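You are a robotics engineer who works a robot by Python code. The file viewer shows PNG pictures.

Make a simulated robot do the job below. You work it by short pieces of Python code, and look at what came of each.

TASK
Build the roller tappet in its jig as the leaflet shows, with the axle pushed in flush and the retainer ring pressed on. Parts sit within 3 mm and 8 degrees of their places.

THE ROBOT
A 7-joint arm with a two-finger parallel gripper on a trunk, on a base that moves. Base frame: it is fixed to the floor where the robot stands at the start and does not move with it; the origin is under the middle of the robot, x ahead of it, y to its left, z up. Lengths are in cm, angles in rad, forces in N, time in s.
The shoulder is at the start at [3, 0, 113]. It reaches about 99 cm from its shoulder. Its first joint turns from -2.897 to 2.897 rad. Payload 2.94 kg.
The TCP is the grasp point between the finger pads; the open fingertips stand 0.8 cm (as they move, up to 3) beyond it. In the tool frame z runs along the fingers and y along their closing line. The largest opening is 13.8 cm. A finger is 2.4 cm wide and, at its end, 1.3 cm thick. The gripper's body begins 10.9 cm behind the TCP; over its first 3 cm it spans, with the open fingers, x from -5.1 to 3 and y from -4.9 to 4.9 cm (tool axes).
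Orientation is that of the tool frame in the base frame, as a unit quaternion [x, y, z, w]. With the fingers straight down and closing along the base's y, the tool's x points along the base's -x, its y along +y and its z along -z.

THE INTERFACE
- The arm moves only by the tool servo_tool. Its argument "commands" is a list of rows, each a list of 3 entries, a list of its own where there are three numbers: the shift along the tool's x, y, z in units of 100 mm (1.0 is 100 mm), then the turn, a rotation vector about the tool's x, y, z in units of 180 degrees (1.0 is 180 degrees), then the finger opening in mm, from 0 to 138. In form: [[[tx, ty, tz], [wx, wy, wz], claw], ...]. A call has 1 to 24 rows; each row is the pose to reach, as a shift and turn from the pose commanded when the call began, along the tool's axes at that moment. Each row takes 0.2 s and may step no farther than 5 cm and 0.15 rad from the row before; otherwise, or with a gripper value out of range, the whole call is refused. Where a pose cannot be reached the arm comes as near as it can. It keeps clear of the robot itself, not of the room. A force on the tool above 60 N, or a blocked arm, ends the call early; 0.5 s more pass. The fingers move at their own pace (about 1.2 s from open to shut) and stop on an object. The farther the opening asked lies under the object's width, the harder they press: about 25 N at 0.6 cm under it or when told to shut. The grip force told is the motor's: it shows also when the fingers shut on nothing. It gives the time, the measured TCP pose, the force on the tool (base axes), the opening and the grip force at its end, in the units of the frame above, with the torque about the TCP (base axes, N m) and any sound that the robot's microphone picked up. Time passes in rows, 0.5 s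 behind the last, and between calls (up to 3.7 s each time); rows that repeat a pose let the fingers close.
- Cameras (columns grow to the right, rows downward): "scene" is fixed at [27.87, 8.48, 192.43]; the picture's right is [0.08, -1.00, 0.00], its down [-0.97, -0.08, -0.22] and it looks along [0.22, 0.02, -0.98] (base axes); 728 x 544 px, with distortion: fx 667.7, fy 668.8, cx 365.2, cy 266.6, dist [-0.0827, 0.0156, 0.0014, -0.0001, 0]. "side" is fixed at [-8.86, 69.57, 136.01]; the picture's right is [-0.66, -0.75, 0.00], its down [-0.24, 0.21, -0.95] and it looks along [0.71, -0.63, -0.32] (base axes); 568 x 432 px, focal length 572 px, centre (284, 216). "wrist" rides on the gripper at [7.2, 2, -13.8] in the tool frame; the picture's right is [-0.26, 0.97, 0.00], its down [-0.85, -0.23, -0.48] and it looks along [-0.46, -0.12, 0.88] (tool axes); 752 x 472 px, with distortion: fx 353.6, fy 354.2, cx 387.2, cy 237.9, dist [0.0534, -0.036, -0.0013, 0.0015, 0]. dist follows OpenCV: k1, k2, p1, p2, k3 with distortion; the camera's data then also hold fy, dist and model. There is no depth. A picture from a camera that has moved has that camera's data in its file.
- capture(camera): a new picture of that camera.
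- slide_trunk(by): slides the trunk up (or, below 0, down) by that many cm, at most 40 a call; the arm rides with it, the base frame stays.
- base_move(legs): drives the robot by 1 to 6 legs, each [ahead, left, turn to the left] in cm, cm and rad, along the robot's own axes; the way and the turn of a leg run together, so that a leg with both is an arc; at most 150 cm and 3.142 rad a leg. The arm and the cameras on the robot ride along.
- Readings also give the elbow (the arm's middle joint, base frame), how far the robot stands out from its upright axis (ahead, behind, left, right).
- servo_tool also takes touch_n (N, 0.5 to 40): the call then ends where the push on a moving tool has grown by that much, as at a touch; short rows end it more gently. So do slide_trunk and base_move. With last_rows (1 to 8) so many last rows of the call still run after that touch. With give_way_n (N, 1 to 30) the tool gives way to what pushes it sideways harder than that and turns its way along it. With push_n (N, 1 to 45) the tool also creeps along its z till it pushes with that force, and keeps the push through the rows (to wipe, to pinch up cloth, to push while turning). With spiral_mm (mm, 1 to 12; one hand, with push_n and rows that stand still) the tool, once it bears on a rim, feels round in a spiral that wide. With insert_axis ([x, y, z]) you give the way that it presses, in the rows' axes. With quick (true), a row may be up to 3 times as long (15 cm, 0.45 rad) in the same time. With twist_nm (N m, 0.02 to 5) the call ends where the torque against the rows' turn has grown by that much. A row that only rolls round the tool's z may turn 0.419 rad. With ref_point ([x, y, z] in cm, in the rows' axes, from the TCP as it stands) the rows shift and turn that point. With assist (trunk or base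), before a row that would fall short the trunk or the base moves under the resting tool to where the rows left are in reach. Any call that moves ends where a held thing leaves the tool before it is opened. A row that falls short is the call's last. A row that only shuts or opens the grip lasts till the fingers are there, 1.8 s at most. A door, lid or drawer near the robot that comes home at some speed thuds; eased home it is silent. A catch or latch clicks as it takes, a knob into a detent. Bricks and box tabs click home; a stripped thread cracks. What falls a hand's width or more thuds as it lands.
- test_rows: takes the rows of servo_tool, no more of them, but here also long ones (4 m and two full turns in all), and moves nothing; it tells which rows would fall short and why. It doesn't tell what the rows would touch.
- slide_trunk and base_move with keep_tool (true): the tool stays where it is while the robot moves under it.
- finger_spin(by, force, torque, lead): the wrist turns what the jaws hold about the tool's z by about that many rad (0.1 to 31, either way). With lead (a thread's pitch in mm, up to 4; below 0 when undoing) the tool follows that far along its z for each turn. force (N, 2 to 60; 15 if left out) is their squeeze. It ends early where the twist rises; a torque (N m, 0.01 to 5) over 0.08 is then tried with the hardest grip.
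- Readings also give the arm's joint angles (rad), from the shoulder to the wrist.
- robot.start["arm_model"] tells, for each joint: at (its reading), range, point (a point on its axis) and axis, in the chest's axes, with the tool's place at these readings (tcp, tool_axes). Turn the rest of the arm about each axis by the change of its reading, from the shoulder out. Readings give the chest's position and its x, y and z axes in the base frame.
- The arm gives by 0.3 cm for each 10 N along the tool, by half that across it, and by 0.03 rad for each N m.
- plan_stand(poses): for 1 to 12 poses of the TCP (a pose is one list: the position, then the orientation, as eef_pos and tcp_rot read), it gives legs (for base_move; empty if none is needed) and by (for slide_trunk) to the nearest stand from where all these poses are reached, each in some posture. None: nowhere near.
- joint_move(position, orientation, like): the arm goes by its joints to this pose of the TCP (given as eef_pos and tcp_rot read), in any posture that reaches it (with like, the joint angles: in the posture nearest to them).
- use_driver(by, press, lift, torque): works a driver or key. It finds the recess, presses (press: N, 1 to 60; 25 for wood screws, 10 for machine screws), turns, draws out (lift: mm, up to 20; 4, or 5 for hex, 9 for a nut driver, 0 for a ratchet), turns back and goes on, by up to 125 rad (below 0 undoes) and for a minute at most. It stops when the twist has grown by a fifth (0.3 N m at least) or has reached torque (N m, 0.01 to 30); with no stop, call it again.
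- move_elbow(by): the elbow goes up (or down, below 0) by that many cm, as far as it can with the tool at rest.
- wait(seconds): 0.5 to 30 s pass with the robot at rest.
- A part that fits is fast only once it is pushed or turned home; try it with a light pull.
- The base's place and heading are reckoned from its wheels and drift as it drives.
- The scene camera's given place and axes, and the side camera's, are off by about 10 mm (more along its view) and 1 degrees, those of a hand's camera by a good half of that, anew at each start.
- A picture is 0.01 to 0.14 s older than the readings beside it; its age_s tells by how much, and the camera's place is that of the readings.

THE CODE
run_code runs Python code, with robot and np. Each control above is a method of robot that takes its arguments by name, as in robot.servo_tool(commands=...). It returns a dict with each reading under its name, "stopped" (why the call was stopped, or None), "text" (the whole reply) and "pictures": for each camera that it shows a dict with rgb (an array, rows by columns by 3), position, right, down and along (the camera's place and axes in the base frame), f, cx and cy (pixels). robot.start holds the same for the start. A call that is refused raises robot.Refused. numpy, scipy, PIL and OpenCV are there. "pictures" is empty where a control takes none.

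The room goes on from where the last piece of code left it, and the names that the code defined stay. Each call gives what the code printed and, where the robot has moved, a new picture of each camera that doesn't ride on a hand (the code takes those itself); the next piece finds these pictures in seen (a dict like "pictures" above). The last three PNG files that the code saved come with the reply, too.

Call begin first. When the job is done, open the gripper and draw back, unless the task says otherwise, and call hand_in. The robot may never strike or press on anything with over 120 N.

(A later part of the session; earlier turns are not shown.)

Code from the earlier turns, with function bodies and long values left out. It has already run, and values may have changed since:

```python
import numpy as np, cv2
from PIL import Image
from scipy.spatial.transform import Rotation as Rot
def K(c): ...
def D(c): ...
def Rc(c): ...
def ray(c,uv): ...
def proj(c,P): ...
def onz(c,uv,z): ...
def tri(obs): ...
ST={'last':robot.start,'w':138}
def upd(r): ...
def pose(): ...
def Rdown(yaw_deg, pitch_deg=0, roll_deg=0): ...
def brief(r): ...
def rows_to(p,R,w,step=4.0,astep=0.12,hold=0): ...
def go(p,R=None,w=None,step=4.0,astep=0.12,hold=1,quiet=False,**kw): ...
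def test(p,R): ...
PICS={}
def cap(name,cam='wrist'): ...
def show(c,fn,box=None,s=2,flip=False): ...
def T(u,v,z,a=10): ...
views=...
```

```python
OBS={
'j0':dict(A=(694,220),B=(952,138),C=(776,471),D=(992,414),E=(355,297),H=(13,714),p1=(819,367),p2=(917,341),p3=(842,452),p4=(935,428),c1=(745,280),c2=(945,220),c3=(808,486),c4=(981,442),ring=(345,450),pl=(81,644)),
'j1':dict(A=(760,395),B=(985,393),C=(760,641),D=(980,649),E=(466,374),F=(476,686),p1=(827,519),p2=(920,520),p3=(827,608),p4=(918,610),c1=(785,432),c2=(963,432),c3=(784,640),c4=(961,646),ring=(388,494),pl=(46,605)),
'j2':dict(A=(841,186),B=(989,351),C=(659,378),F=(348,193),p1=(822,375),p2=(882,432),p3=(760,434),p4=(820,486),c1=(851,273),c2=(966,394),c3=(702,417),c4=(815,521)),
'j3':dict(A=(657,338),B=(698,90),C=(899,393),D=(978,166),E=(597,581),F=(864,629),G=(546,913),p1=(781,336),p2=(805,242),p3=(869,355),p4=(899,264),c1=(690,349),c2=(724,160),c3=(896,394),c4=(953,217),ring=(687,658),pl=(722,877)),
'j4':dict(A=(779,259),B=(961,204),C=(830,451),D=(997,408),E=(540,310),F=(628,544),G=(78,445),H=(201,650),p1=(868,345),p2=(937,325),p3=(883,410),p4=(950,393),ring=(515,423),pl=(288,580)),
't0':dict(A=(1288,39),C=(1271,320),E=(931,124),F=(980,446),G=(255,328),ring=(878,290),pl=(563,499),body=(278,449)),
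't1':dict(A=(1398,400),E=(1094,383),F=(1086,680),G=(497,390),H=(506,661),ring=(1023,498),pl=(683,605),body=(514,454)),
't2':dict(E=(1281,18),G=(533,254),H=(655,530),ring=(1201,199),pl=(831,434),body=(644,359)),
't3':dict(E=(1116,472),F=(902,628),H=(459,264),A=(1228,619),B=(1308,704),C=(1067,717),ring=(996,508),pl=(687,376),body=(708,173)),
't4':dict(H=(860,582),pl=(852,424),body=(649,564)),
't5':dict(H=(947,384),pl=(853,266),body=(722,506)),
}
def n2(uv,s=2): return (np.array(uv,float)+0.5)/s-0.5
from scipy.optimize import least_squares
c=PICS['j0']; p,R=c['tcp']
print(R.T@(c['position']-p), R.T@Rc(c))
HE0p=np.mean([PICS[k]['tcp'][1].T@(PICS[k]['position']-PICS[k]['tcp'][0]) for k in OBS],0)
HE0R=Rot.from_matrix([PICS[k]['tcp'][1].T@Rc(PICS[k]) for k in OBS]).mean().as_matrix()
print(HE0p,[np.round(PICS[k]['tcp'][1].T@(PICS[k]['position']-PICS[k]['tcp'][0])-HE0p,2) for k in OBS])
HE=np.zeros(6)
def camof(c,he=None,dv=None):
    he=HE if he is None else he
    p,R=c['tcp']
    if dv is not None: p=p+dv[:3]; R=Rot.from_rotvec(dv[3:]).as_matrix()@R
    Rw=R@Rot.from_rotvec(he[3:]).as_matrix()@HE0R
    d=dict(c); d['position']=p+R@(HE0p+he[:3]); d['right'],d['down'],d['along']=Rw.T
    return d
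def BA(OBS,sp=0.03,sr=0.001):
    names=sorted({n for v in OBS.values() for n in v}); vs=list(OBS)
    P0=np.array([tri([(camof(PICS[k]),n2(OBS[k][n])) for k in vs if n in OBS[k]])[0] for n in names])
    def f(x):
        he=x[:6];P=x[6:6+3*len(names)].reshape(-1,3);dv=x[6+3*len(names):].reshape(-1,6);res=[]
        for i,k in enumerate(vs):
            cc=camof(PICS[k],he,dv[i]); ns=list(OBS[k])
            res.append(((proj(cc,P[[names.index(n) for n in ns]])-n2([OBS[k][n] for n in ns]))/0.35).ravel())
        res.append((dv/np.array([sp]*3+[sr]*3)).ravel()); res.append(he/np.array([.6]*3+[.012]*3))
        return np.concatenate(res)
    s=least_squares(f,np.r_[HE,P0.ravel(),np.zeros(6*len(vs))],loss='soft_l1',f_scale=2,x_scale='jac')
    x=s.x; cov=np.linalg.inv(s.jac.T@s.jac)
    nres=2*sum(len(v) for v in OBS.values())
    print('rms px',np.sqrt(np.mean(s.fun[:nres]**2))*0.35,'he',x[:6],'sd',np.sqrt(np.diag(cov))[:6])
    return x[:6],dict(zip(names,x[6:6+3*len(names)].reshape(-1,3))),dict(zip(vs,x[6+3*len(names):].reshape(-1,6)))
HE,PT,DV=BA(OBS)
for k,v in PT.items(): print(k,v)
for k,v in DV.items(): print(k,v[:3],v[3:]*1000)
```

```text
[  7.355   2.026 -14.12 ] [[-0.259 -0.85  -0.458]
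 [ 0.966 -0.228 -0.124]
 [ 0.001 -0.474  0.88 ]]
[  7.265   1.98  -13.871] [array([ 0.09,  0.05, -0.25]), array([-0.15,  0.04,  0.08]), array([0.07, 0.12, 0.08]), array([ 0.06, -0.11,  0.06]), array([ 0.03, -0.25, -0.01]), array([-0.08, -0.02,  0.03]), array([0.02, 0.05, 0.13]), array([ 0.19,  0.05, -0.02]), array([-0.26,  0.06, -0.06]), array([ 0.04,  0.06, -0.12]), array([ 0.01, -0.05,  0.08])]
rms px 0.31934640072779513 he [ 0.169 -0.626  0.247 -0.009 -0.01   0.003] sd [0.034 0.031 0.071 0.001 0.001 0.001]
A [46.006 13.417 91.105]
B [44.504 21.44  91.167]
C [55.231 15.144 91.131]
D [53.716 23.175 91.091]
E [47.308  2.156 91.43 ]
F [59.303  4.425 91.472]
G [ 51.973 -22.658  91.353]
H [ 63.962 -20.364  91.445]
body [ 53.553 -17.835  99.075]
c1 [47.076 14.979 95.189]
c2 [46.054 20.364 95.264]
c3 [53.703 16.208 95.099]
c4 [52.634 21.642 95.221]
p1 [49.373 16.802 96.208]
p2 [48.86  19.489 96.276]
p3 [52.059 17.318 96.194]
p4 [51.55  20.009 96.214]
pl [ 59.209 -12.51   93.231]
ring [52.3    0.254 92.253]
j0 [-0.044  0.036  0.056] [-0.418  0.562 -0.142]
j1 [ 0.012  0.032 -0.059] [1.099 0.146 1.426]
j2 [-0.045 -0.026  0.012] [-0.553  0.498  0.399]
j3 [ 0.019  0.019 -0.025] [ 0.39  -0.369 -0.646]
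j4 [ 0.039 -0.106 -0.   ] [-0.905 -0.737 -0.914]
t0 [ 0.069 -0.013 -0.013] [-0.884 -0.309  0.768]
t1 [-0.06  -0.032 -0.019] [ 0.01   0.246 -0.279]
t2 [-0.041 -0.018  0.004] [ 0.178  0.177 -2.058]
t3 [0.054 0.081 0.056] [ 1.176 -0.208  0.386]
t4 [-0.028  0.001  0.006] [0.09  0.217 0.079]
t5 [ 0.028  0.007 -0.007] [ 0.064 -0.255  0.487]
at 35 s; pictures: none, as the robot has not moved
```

```python
HE1,PT1,DV1=BA(OBS,sp=0.1,sr=0.003)
for k in OBS:
    c=PICS[k];p,R=c['tcp']
    Rt=Rc(c)@HE0R.T; pt=c['position']-Rt@HE0p
    print(k,'BA dv',DV1[k][:3],DV1[k][3:]*1000,'| cam-tcp',pt-p,Rot.from_matrix(Rt@R.T).as_rotvec()*1000)
for k in OBS:
    c=PICS[k]; Rt=Rot.from_matrix(Rc(c)@HE0R.T).as_matrix(); c['tcp_r']=c['tcp']; c['tcp_c']=(c['position']-Rt@HE0p,Rt)
for k in OBS: PICS[k]['tcp']=PICS[k]['tcp_c']
HE2,PT2,DV2=BA(OBS)
for k,v in DV2.items(): print(k,v[:3],v[3:]*1000)
for k in OBS: PICS[k]['tcp']=PICS[k]['tcp_r']
r=robot.capture(camera='wrist'); print(r['text'], r['pictures']['wrist']['position'],PICS['t5']['position'])
r=upd(robot.wait(seconds=0.5)); print(r['text'])
r=upd(robot.wait(seconds=0.5)); print(r['text'])
```

```text
rms px 0.29506252732389 he [ 0.168 -0.663  0.256 -0.01  -0.009  0.002] sd [0.066 0.061 0.174 0.002 0.002 0.003]
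j0 BA dv [-0.043  0.051  0.072] [-0.403  2.177 -0.065] | cam-tcp [-0.117  0.019  0.239] [-1.909  1.521  2.262]
j1 BA dv [ 0.014  0.045 -0.07 ] [1.14  0.141 2.212] | cam-tcp [ 0.066  0.087 -0.135] [0.2   1.068 2.797]
j2 BA dv [-0.048 -0.015  0.036] [-1.024  1.84   1.083] | cam-tcp [-0.159 -0.02  -0.088] [-0.163  1.159  0.68 ]
j3 BA dv [ 0.021  0.019 -0.039] [ 0.575 -0.145 -1.207] | cam-tcp [-0.111 -0.028 -0.056] [-0.022 -1.171 -0.458]
j4 BA dv [ 0.041 -0.109 -0.005] [-0.802 -1.201 -1.27 ] | cam-tcp [ 0.054 -0.252  0.023] [ 0.469 -2.24  -1.206]
t0 BA dv [ 0.085 -0.003 -0.035] [-1.58   0.285  0.228] | cam-tcp [ 0.067 -0.034 -0.04 ] [-2.395  1.116  0.027]
t1 BA dv [-0.078 -0.063 -0.049] [ 1.318 -2.38  -0.148] | cam-tcp [-0.038  0.011 -0.105] [-0.367 -3.235 -1.178]
t2 BA dv [-0.056 -0.028  0.006] [-0.087 -0.817 -4.192] | cam-tcp [-0.184 -0.006  0.024] [-0.074 -0.643 -2.191]
t3 BA dv [0.063 0.066 0.088] [ 0.644  0.074 -0.292] | cam-tcp [0.015 0.273 0.056] [0.143 1.173 0.761]
t4 BA dv [-0.04   0.017  0.04 ] [0.379 0.314 0.976] | cam-tcp [0.006 0.086 0.11 ] [ 1.246  0.51  -1.254]
t5 BA dv [ 0.043  0.011 -0.04 ] [-0.333 -0.196  2.093] | cam-tcp [-0.016 -0.022 -0.079] [ 0.427 -1.571  0.944]
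rms px 0.3091604586650987 he [ 0.196 -0.656  0.533 -0.009 -0.009  0.001] sd [0.033 0.029 0.062 0.001 0.001 0.001]
j0 [-0.005 -0.009 -0.144] [ 0.874  0.349 -0.729]
j1 [-0.009 -0.022  0.013] [-0.359 -0.065 -0.171]
j2 [ 0.015 -0.001  0.064] [-0.298 -0.041  0.349]
j3 [ 0.04  -0.022  0.017] [-0.501 -0.237 -0.264]
j4 [-0.038  0.074 -0.01 ] [0.506 0.52  0.41 ]
t0 [-0.001  0.039 -0.007] [0.337 0.12  0.603]
t1 [ 0.008  0.017 -0.005] [ 0.552 -0.21   0.945]
t2 [ 0.095  0.024 -0.007] [-0.015 -0.816 -0.921]
t3 [ 0.001 -0.084  0.008] [-0.538 -0.074 -0.224]
t4 [-0.065 -0.037  0.006] [-0.418  0.535 -0.272]
t5 [-0.017  0.014 -0.004] [0.081 0.134 0.194]
taken [ 55.88   1.69 115.61] [ 55.88   1.69 115.61]
time_s: 35.6
eef_pos: [55.93, -9.98, 105.12]
tcp_rot: [0.634, 0.754, -0.111, 0.13]
contact_force: [-0.4, 0.3, 0.2]
mean force: [0.09, 0.13, 0.03]
moment: [0.05, -0.01, 0.03]
width: 13.81
grasp_force: 0.0
joint angles: [-0.346, 0.494, -0.496, 1.602, -0.126, 1.011, 1.372]
elbow: [21.98, 5.14, 143.12]
trunk travel left (down, up): [-35.0, 10.4]
robot x, y, heading: [-0.13, -0.37, -0.005]
stands out: [64.8, 28.3, 28.3, 28.3]
chest position: [0.06, 0.05, 113.03]
chest axes: [[1.0, 0.0, 0.0], [0.0, 1.0, 0.0], [0.0, 0.0, 1.0]]
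time_s: 36.1
eef_pos: [55.93, -9.98, 105.12]
tcp_rot: [0.634, 0.754, -0.111, 0.13]
contact_force: [0.3, -0.4, 0.8]
mean force: [0.33, -0.17, -0.46]
moment: [-0.01, -0.02, 0.0]
width: 13.81
grasp_force: 0.0
joint angles: [-0.346, 0.494, -0.496, 1.602, -0.126, 1.011, 1.37]
elbow: [21.98, 5.14, 143.12]
trunk travel left (down, up): [-35.0, 10.4]
robot x, y, heading: [-0.13, -0.37, -0.005]
stands out: [64.8, 28.3, 28.3, 28.3]
chest position: [0.06, 0.05, 113.03]
chest axes: [[1.0, 0.0, 0.0], [0.0, 1.0, 0.0], [0.0, 0.0, 1.0]]
at 36 s; pictures: scene, side
```

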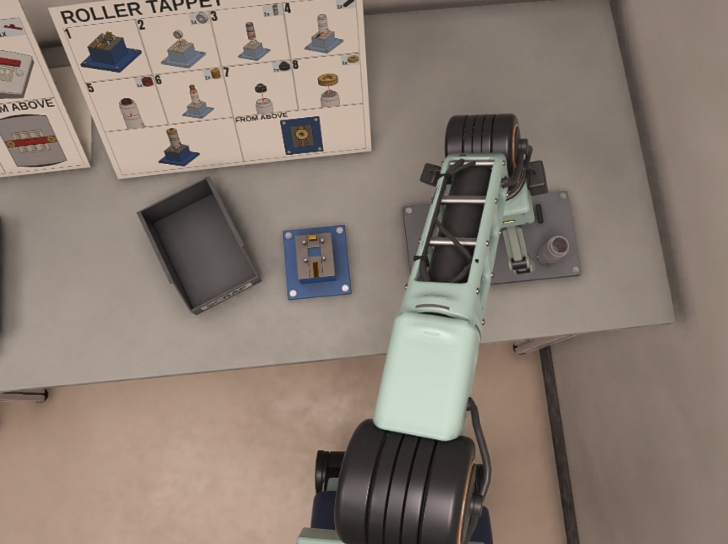

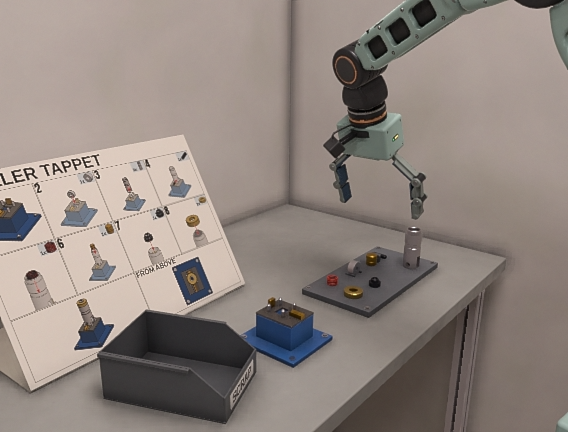

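```python
for k in OBS:
    c=PICS[k]; (p1,R1),(p2,R2)=c['tcp_r'],c['tcp_c']
    c['tcp']=((p1+p2)/2,Rot.from_matrix([R1,R2]).mean().as_matrix())
HE,PT,DV=BA(OBS,sp=0.05,sr=0.0012)
for k in OBS: PICS[k]['cal']=camof(PICS[k],HE,DV[k])
J0=np.mean([PT[n] for n in ('p1','p2','p3','p4')],0); J0[2]=0
YAW=np.degrees(np.mean([np.arctan2(*(PT[b]-PT[a])[[1,0]]) for a,b in (('A','C'),('B','D'),('E','F'),('G','H'))]+[np.arctan2(*(PT[b]-PT[a])[[1,0]])-np.pi/2 for a,b in (('A','B'),('C','D'),('G','E'),('H','F'))]))
RJ=Rot.from_euler('z',YAW,degrees=True).as_matrix()
def W(u,v=None,z=None):
    q=np.array(u,float) if v is None else np.array([u,v,z],float)
    return J0+q@RJ.T
def U(P): return (np.array(P,float)-J0)@RJ
print(J0,YAW)
for k,v in PT.items(): print(k,U(v))
def ortho(c,z,u0,v0,half=4,s=100,grid=True):
    n=int(2*half*s); a=(np.arange(n)+0.5)/s-half
    vv,uu=np.meshgrid(v0-a,u0-a)
    P=W(np.stack([uu.ravel(),vv.ravel(),np.full(n*n,z)],1))
    m=proj(c,P).reshape(n,n,2).astype(np.float32)
    im=cv2.remap(c['rgb'],m[...,0],m[...,1],cv2.INTER_CUBIC)
    im=np.ascontiguousarray((255*(im/255.)**0.7).astype(np.uint8))
    if grid:
        for g in range(int(np.ceil(u0-half)),int(u0+half)+1):
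            y=int((u0+half-g)*s); cv2.putText(im,str(g),(2,y+4),0,0.45,(0,255,0),1)
            for h in range(int(np.ceil(v0-half)),int(v0+half)+1):
                x=int((v0+half-h)*s); cv2.drawMarker(im,(x,y),(0,255,0),cv2.MARKER_CROSS,7,1)
        for h in range(int(np.ceil(v0-half)),int(v0+half)+1):
            cv2.putText(im,str(h),(int((v0+half-h)*s)-8,12),0,0.45,(0,255,0),1)
    return im
def save(ims,fn,cols=2):
    rows=[np.hstack(ims[i:i+cols]+[np.zeros_like(ims[0])]*(cols-len(ims[i:i+cols]))) for i in range(0,len(ims),cols)]
    Image.fromarray(np.vstack(rows)).save(fn)
zt=np.mean([PT[n][2] for n in ('c1','c2','c3','c4')]); print(zt)
save([ortho(PICS[k]['cal'],zt,-0.8,0,4,90) for k in ('j0','j1','j2','j3')],'a.png')
pl=U(PT['pl'])
save([ortho(PICS[k]['cal'],91.3,pl[0],pl[1]-2,4,90) for k in ('t1','t2','t3','t4')],'b.png')
```

```text
rms px 0.3024426803993944 he [ 0.184 -0.647  0.392 -0.009 -0.009  0.002] sd [0.039 0.036 0.093 0.001 0.001 0.001]
[50.402 18.382  0.   ] 10.73015556792419
A [-5.301 -4.075 90.969]
B [-5.294  4.087 91.026]
C [ 4.082 -4.087 90.987]
D [ 4.076  4.085 90.963]
E [ -6.105 -15.371  91.314]
F [  6.093 -15.366  91.336]
G [ -6.125 -40.596  91.21 ]
H [  6.081 -40.568  91.304]
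body [ -3.673 -36.149  98.934]
c1 [-3.959 -2.739 95.044]
c2 [-3.967  2.744 95.121]
c3 [ 2.775 -2.754 94.97 ]
c4 [ 2.729  2.78  95.092]
p1 [-1.364 -1.373 96.067]
p2 [-1.371  1.363 96.137]
p3 [ 1.369 -1.363 96.055]
p4 [ 1.366  1.374 96.078]
pl [  2.866 -31.969  93.098]
ring [ -1.556 -18.162  92.131]
95.05664200476772
at 36 s; pictures: a.png, b.png
```

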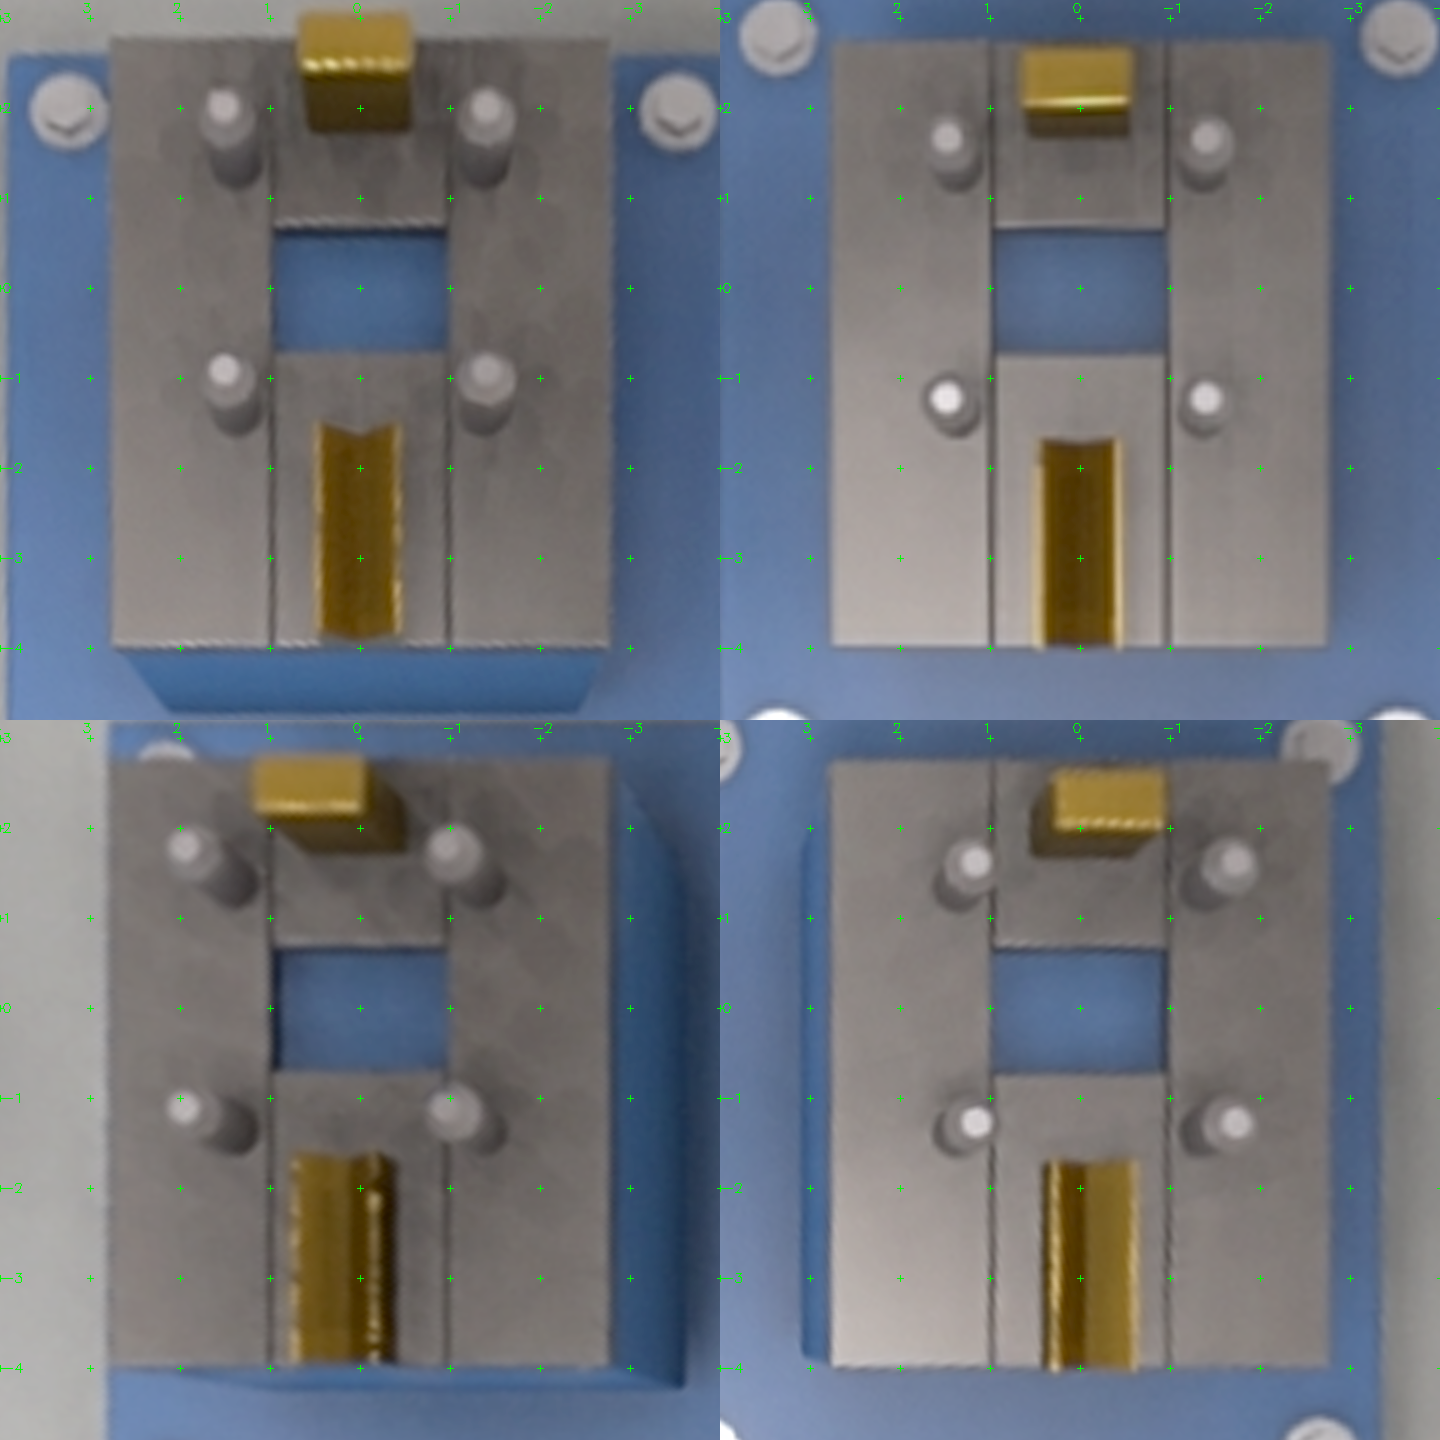

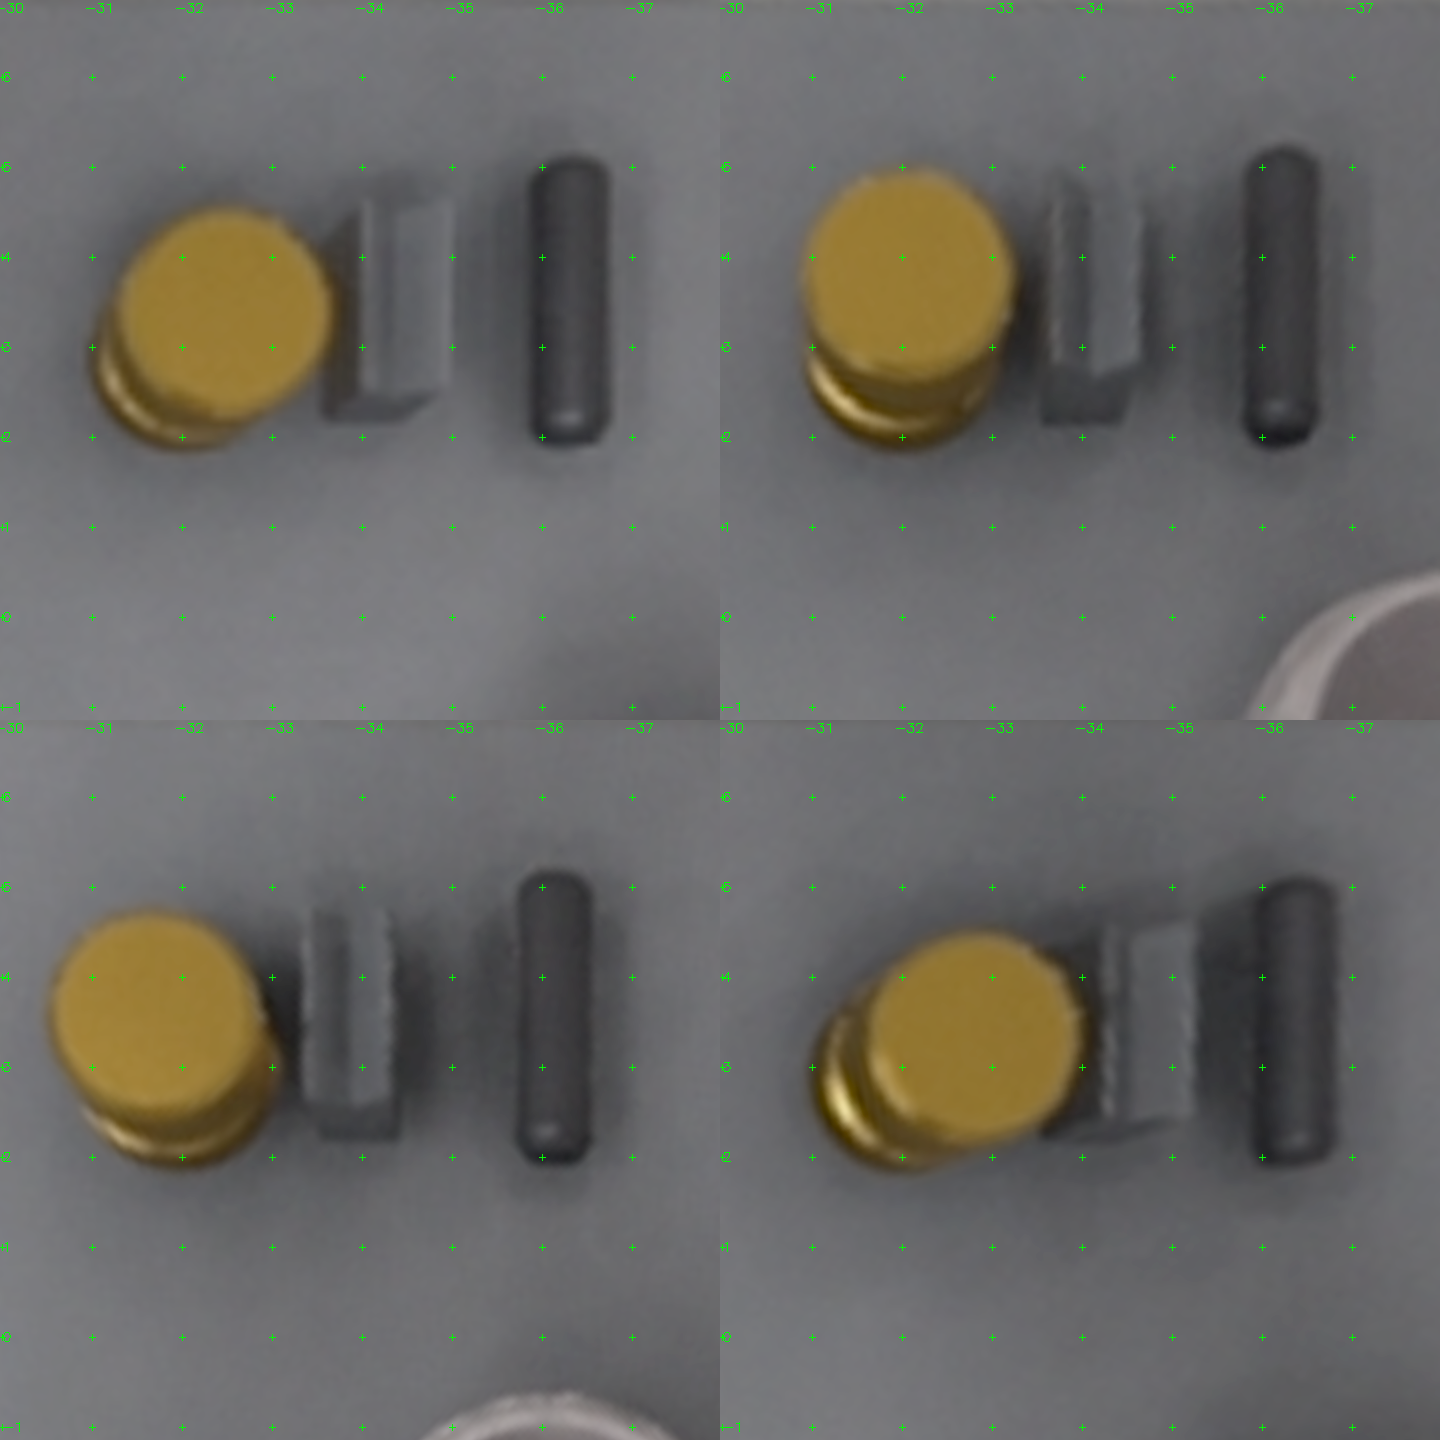

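```python
CM={'p':PICS['t5']['tcp'][0].copy(),'R':PICS['t5']['tcp'][1].copy(),'n':2}
def fuse(r,reset=False):
    p=np.array(r['eef_pos'],float);R=Rot.from_quat(r['tcp_rot']).as_matrix()
    if reset: CM['n']=0
    CM['n']+=1;k=max(1/CM['n'],0.12)
    CM['p']=CM['p']+k*(p-CM['p']); CM['R']=Rot.from_rotvec(k*Rot.from_matrix(R@CM['R'].T).as_rotvec()).as_matrix()@CM['R']
def rows_to(p,R,w,step=4.0,astep=0.12,hold=0):
    p0,R0=CM['p'],CM['R']
    d=R0.T@(np.array(p,float)-p0); rv=Rot.from_matrix(R0.T@R).as_rotvec()
    n=int(max(1,np.ceil(np.linalg.norm(d)/step),np.ceil(np.linalg.norm(rv)/astep)))
    rows=[[list(map(float,d*k/n/10)),list(map(float,rv*k/n/np.pi)),float(w)] for k in range(1,n+1)]
    return rows+[rows[-1]]*hold
def brief(r):
    print('t',r.get('time_s'),'uvz',U(r['eef_pos']).round(2),'cmd',U(CM['p']).round(2),'F',(np.array(r.get('mean force',r['contact_force']))@RJ).round(1),'M',(np.array(r['moment'])@RJ).round(2),'w',r.get('width'),'g',r.get('grasp_force'),'stop',r.get('stopped'))
    known=('time_s','eef_pos','tcp_rot','contact_force','moment','width','grasp_force','joint angles','elbow','trunk travel','robot x','stands out','chest','mean force','joints allow')
    for l in r['text'].split('\n'):
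        if not l.startswith(known): print('   |',l)
def go(p,R=None,w=None,step=4.0,astep=0.12,hold=2,quiet=False,fz=True,**kw):
    if R is None: R=CM['R']
    if w is None: w=ST['w']
    ST['w']=w
    for it in range(10):
        rows=rows_to(p,R,w,step,astep,hold)
        more=len(rows)-hold>24; rows=rows[:24]
        r=upd(robot.servo_tool(commands=rows,**kw))
        if r['stopped'] or 'push_n' in kw or 'give_way_n' in kw: fuse(r,True); break
        CM['p']=CM['p']+CM['R']@np.array(rows[-1][0])*10; CM['R']=CM['R']@Rot.from_rotvec(np.array(rows[-1][1])*np.pi).as_matrix()
        if np.linalg.norm(CM['p']-r['eef_pos'])>0.6: print('!! off by',np.array(r['eef_pos'])-CM['p'])
        if fz: fuse(r)
        if not more: break
    if not quiet or r['stopped']: brief(r)
    return r
def Rj(yaw=0,pitch=0,roll=0): return Rdown(YAW+yaw,pitch,roll)
def goj(u,v,z,R=None,**kw): return go(W(u,v,z),R,**kw)
def rel(du=0,dv=0,dz=0,dyaw=0,**kw):
    kw.setdefault('fz',False)
    return go(CM['p']+RJ@np.array([du,dv,dz],float),Rot.from_euler('z',dyaw,degrees=True).as_matrix()@CM['R'],**kw)
def grip(w,n=3,quiet=False):
    ST['w']=w; r=upd(robot.servo_tool(commands=[[[0,0,0],[0,0,0],float(w)]]*n))
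    if r['stopped']: fuse(r,True)
    if not quiet: brief(r)
    return r
def cap(name,cam='wrist'):
    c=dict(robot.capture(camera=cam)['pictures'][cam]); PICS[name]=c
    if cam=='wrist':
        c['tcp_r']=pose(); Rt=Rot.from_matrix(Rc(c)@HE0R.T).as_matrix(); c['tcp_c']=(c['position']-Rt@HE0p,Rt); c['cmd']=(CM['p'].copy(),CM['R'].copy())
        L=[c['tcp_r'],c['tcp_c'],c['cmd']]
        c['tcp']=(np.mean([a[0] for a in L],0),Rot.from_matrix([a[1] for a in L]).mean().as_matrix()); c['cal']=camof(c); c['w']=ST['last']['width']
    return c
goj(-2,-27,104,Rj(0))
ims=[]
for w in (60,40,30,20,10,0):
    grip(w); c=cap('f%d'%w); cap('sf%d'%w,'side'); ims.append(cv2.resize(c['rgb'][130:380,290:540],None,fx=2,fy=2,interpolation=cv2.INTER_CUBIC))
save(ims,'a.png',3)
save([cv2.resize(PICS['sf%d'%w]['rgb'][130:255,325:450],None,fx=4,fy=4,interpolation=cv2.INTER_CUBIC) for w in (60,40,30,20,10,0)],'b.png',3)
```

```text
t 39.5 uvz [ -1.88 -27.08 104.07] cmd [ -1.96 -27.03 104.02] F [ 0.  -0.   0.2] M [ 0.01  0.01 -0.04] w 13.81 g 0.1 stop None
t 41.1 uvz [ -1.89 -27.13 104.06] cmd [ -1.96 -27.03 104.02] F [-0.1 -0.   0.1] M [ 0.01 -0.    0.04] w 5.97 g 0.0 stop None
t 42.1 uvz [ -1.89 -27.13 104.06] cmd [ -1.96 -27.03 104.02] F [-0.2  0.  -0.1] M [ 0.04 -0.01 -0.02] w 3.94 g 0.0 stop None
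t 43.1 uvz [ -1.88 -27.12 104.06] cmd [ -1.96 -27.03 104.02] F [ 0.1 -0.1  0.2] M [-0.02  0.02  0.  ] w 2.98 g 0.0 stop None
t 44.1 uvz [ -1.88 -27.12 104.06] cmd [ -1.96 -27.03 104.02] F [ 0.  -0.   0.1] M [-0.01  0.   -0.02] w 1.96 g 0.1 stop None
t 45.1 uvz [ -1.89 -27.13 104.06] cmd [ -1.96 -27.03 104.02] F [-0.2  0.  -0.2] M [-0.01  0.05  0.02] w 0.95 g 0.1 stop None
t 46.1 uvz [ -1.89 -27.13 104.06] cmd [ -1.96 -27.03 104.02] F [-0.2 -0.1  0. ] M [-0.03 -0.    0.02] w 0.0 g 20.0 stop None
at 46 s; pictures: scene, side, a.png, b.png
```

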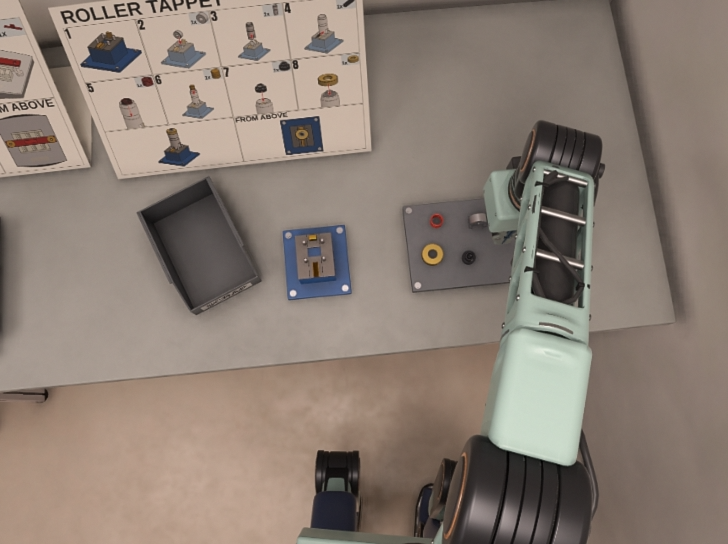

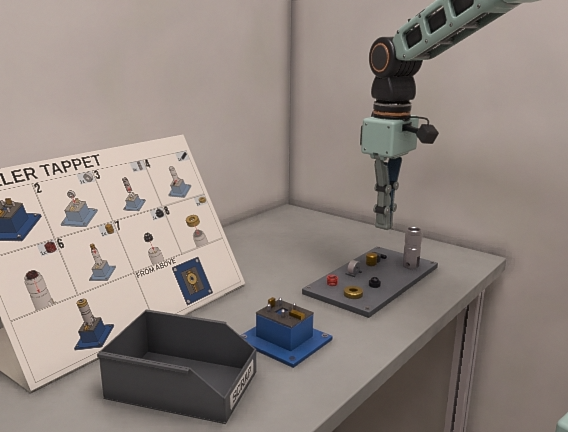

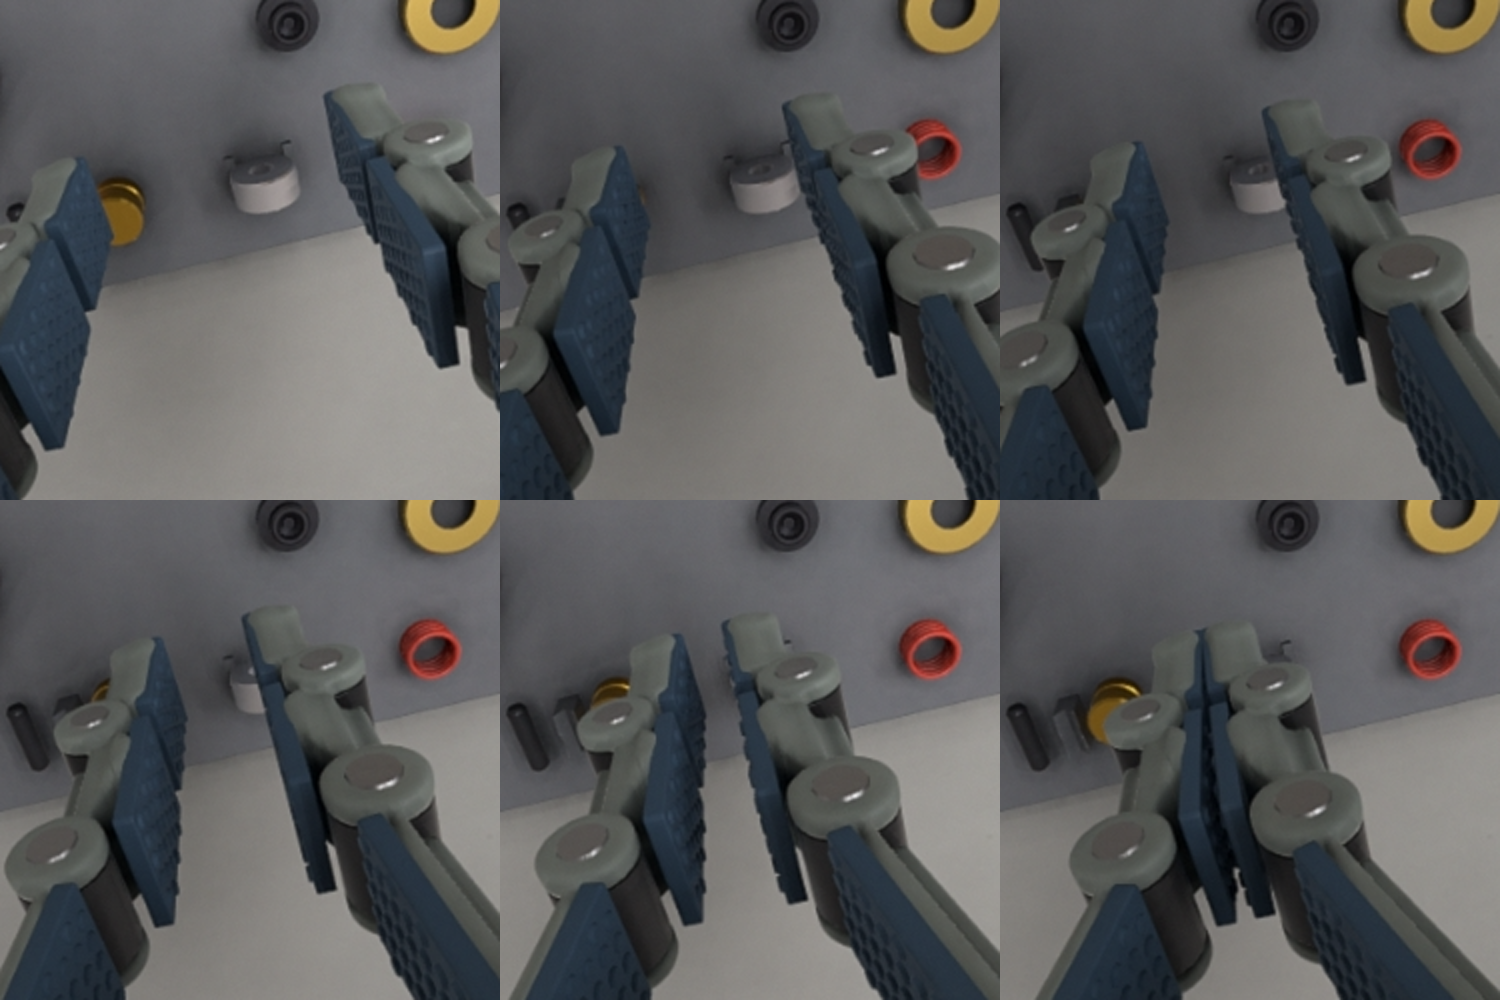

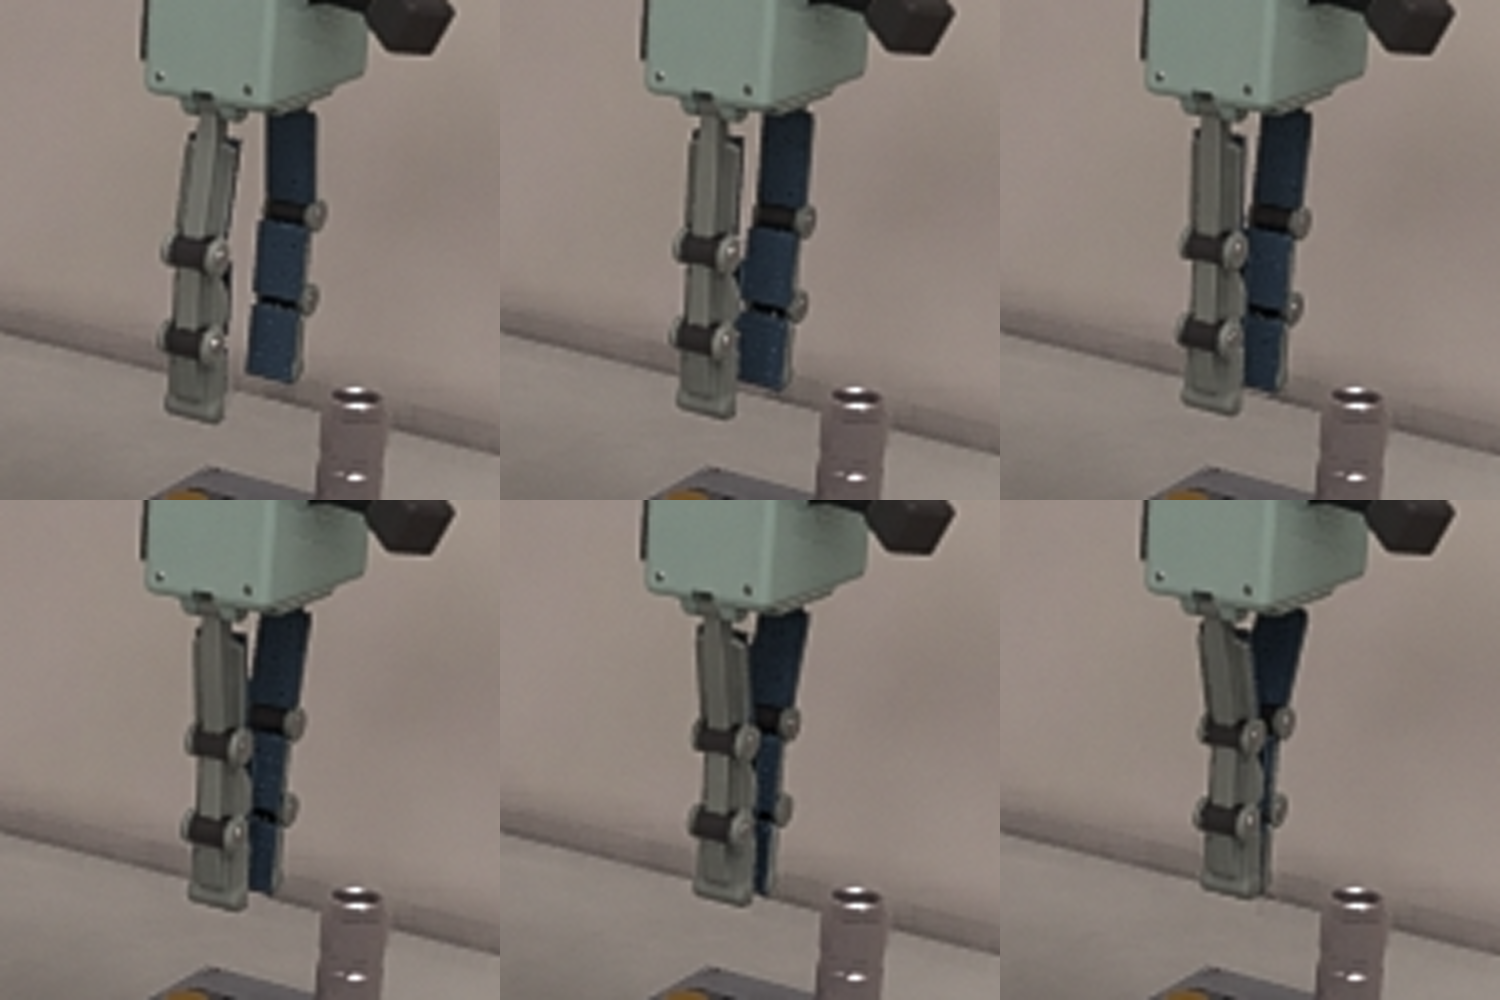

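```python
def toolcam():
    Rw=Rot.from_rotvec(HE[3:]).as_matrix()@HE0R
    d={k:v for k,v in PICS['f0'].items() if k in('f','fy','cx','cy','dist')}; d['position']=HE0p+HE[:3]; d['right'],d['down'],d['along']=Rw.T; return d
TC=toolcam()
def onplane(c,uv,axis,val):
    o,d=ray(c,uv); return o+d*(val-o[axis])/d[axis]
for w,l,r_ in ((60,(80,157),(325,92)),(40,(120,146),(283,101)),(30,(140,141),(263,107)),(20,(160,137),(243,113)),(10,(181,133),(222,121))):
    print(w,[onplane(TC,n2(q)+[290,130],0,1.2) for q in (l,r_)])
print(138,[onplane(TC,n2(q),0,1.2) for q in ((490,496),(1112,336))], onplane(TC,n2((534,576)),0,-1.2),onplane(TC,n2((1115,438)),0,-1.2))
grip(10)
goj(-2,-27.5,95.2)
r=goj(-2,-27.5,93.0,step=0.12,touch_n=2,hold=0)
print(r['text'])
c=cap('touch10'); show(c,'a.png')
```

```text
60 [array([ 1.2  , -3.146,  2.76 ]), array([1.2  , 3.055, 2.811])]
40 [array([ 1.2  , -2.101,  2.801]), array([1.2  , 2.048, 2.947])]
30 [array([ 1.2  , -1.581,  2.787]), array([1.2  , 1.547, 2.9  ])]
20 [array([ 1.2  , -1.062,  2.707]), array([1.2  , 1.044, 2.853])]
10 [array([ 1.2  , -0.525,  2.61 ]), array([1.2  , 0.508, 2.692])]
138 [array([ 1.2  , -6.943,  0.618]), array([1.2  , 6.95 , 0.674])] [-1.2   -6.986  0.707] [-1.2    6.93   0.692]
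t 47.1 uvz [ -1.89 -27.13 104.06] cmd [ -1.96 -27.03 104.02] F [-0.1  0.1  0.1] M [ 0.01 -0.01  0.  ] w 0.97 g 0.1 stop None
t 48.5 uvz [ -2.01 -27.39  95.16] cmd [ -2.   -27.47  95.19] F [ 0.  -0.2 -0.5] M [-0.   -0.02 -0.03] w 0.97 g 0.0 stop None
t 51.3 uvz [ -1.95 -27.55  93.98] cmd [ -1.95 -27.55  93.98] F [ 0.6 -0.   0.4] M [ 0.02 -0.02  0.01] w 0.97 g 0.1 stop stopped in row 12: the force on the tool changed by as much as was asked; the commanded pose now lies on the row's line, as far along as the tool got
   | stopped in row 12: the force on the tool changed by as much as was asked; the commanded pose now lies on the row's line, as far along as the tool got
time_s: 51.3
eef_pos: [53.62, -9.05, 93.98]
tcp_rot: [-0.093, 0.996, 0.001, 0.0]
contact_force: [0.6, 0.1, 0.4]
moment: [0.02, -0.02, 0.01]
width: 0.97
grasp_force: 0.1
joint angles: [0.134, 0.579, -0.058, 1.696, 0.042, 0.867, -0.396]
elbow: [25.22, -3.39, 141.59]
joints allow a turn about the tool's z of: [4.189, -3.316]
trunk travel left (down, up): [-35.0, 10.4]
robot x, y, heading: [-0.13, -0.37, -0.005]
stands out: [58.9, 28.3, 28.3, 28.3]
chest position: [0.06, 0.05, 113.03]
chest axes: [[1.0, 0.0, 0.0], [0.0, 1.0, 0.0], [0.0, 0.0, 1.0]]
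stopped in row 12: the force on the tool changed by as much as was asked; the commanded pose now lies on the row's line, as far along as the tool got
at 51 s; pictures: scene, side, a.png
```

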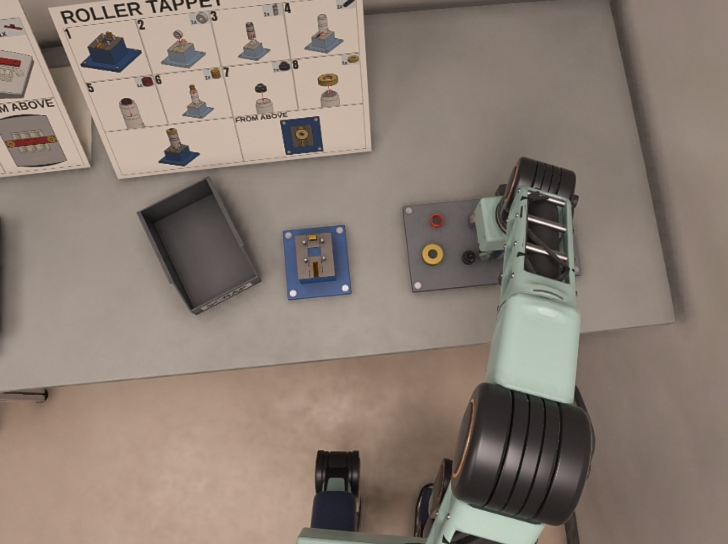

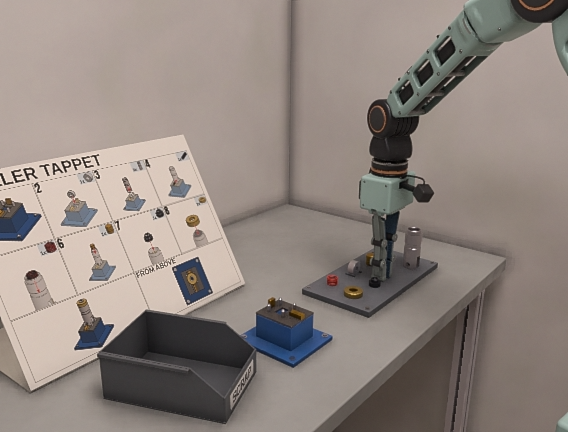

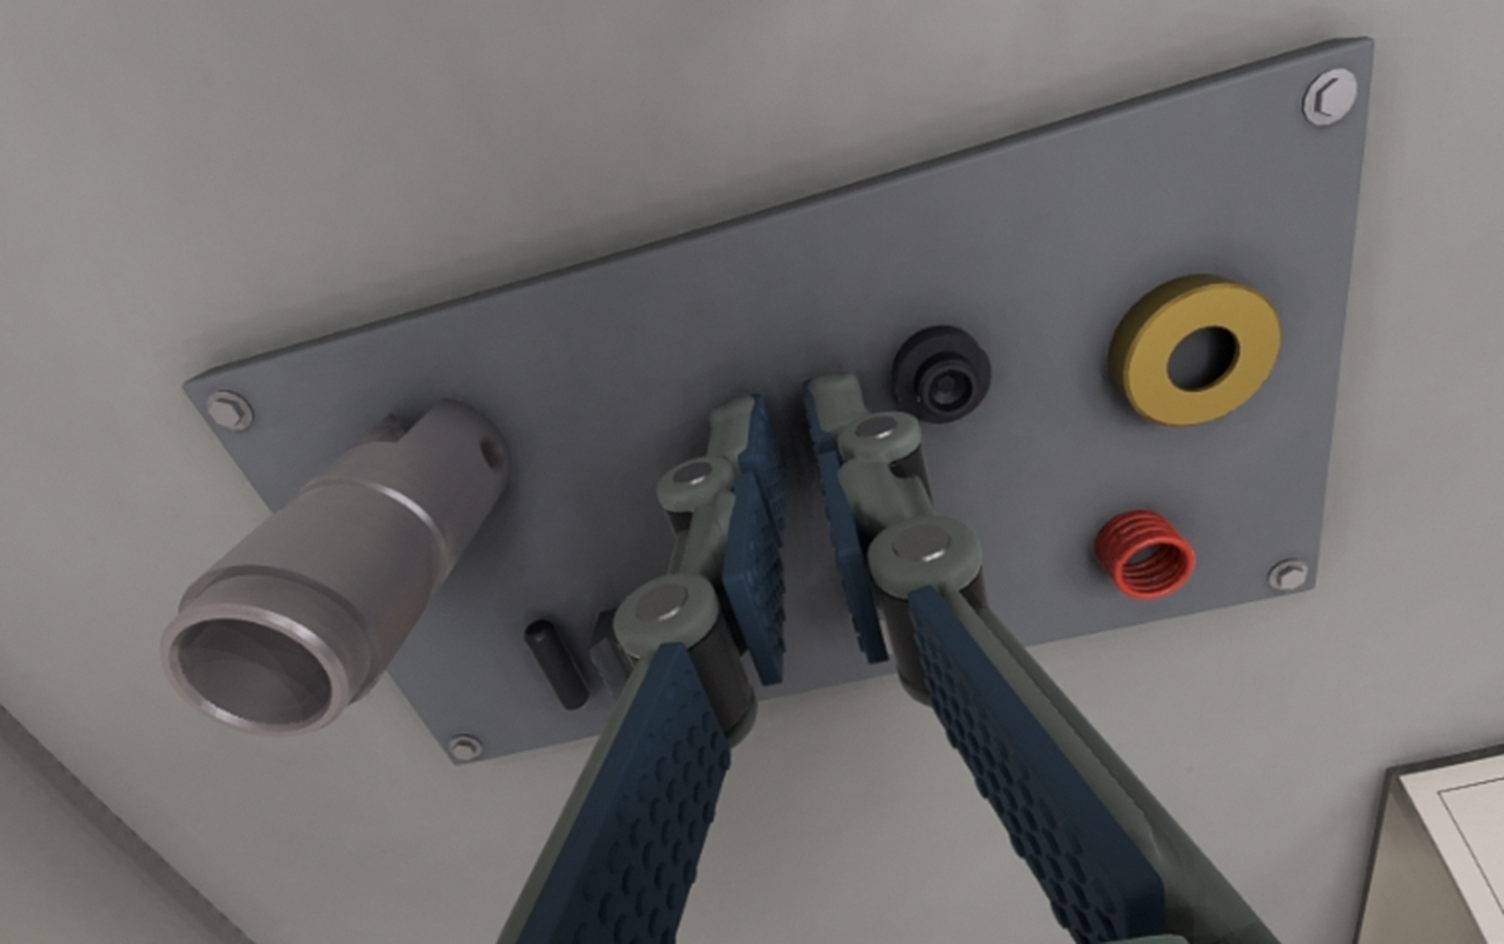

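```python
def Fz(r): return float(np.array(r.get('mean force',r['contact_force']))[2])
def Fj(r): return np.array(r.get('mean force',r['contact_force']))@RJ
for i in range(6):
    r=rel(dz=-0.05,hold=3)
    if Fz(r)>5: break
rel(dz=0.8); 
rel(dv=-1.5); grip(30); rel(dz=-0.3)
for i in range(12):
    r=rel(dz=-0.05,hold=3)
    if Fz(r)>5: break
c=cap('touch30')
rel(dz=1)
```

```text
t 52.2 uvz [ -1.95 -27.56  93.98] cmd [ -1.95 -27.55  93.93] F [0.1 0.2 0. ] M [-0.03  0.01 -0.02] w 0.97 g 0.0 stop None
t 53.1 uvz [ -1.95 -27.56  93.97] cmd [ -1.95 -27.55  93.88] F [ 0.2 -0.1  2.6] M [-0.02  0.   -0.05] w 0.97 g 0.0 stop None
t 54.0 uvz [ -1.95 -27.56  93.97] cmd [ -1.95 -27.55  93.83] F [-0.2  0.1  4.6] M [ 0.02 -0.02 -0.03] w 0.97 g 0.1 stop None
t 54.9 uvz [ -1.95 -27.56  93.97] cmd [ -1.95 -27.55  93.78] F [ 1.2 -0.1  3.8] M [-0.01 -0.02 -0.01] w 0.97 g 0.1 stop None
t 55.8 uvz [ -1.95 -27.56  93.97] cmd [ -1.95 -27.55  93.73] F [ 1.7 -0.4  4.1] M [-0.03  0.01 -0.01] w 0.97 g 0.0 stop None
t 56.7 uvz [ -1.95 -27.56  93.97] cmd [ -1.95 -27.55  93.68] F [ 1.9 -0.2  6.2] M [-0.02 -0.01  0.  ] w 0.97 g 0.1 stop None
t 57.4 uvz [ -2.06 -27.49  94.45] cmd [ -1.95 -27.55  94.48] F [-0.3 -0.2 -0.1] M [ 0.01  0.04 -0.02] w 0.97 g 0.1 stop None
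t 58.2 uvz [ -2.09 -29.    94.46] cmd [ -1.95 -29.05  94.48] F [ 0.8 -0.4  0.2] M [-0.03  0.01  0.01] w 0.97 g 0.0 stop None
t 59.1 uvz [ -2.08 -29.01  94.46] cmd [ -1.95 -29.05  94.48] F [-0.   0.1  0. ] M [ 0.04 -0.01  0.02] w 3.02 g 0.1 stop None
t 59.8 uvz [ -2.09 -29.04  94.26] cmd [ -1.95 -29.05  94.18] F [ 0.5 -0.  -0. ] M [ 0.01  0.03 -0.02] w 3.02 g 0.0 stop None
t 60.7 uvz [ -2.07 -29.05  94.21] cmd [ -1.95 -29.05  94.13] F [ 0.3 -0.   1.2] M [ 0.02 -0.   -0.01] w 3.02 g 0.1 stop None
t 61.6 uvz [ -2.07 -29.06  94.21] cmd [ -1.95 -29.05  94.08] F [0.1 0.  2.5] M [-0.04 -0.01 -0.05] w 3.02 g 0.0 stop None
t 62.5 uvz [ -2.07 -29.06  94.21] cmd [ -1.95 -29.05  94.03] F [0.5 0.3 2.6] M [-0.01  0.04  0.01] w 3.02 g 0.0 stop None
t 63.4 uvz [ -2.08 -29.05  94.21] cmd [ -1.95 -29.05  93.98] F [-0.2  0.3  4.1] M [-0.02 -0.01  0.  ] w 3.02 g 0.1 stop None
t 64.3 uvz [ -2.08 -29.05  94.21] cmd [ -1.95 -29.05  93.93] F [-0.2  0.1  4.4] M [-0.06  0.    0.04] w 3.02 g 0.0 stop None
t 65.2 uvz [ -2.07 -29.06  94.21] cmd [ -1.95 -29.05  93.88] F [-2.3  0.7  6.7] M [-0.01  0.05  0.  ] w 3.02 g 0.0 stop None
t 65.9 uvz [ -2.11 -29.11  94.88] cmd [ -1.95 -29.05  94.88] F [ 0.1 -0.1  0.4] M [-0.02 -0.02 -0.04] w 3.02 g 0.1 stop None
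at 66 s; pictures: scene, side
```

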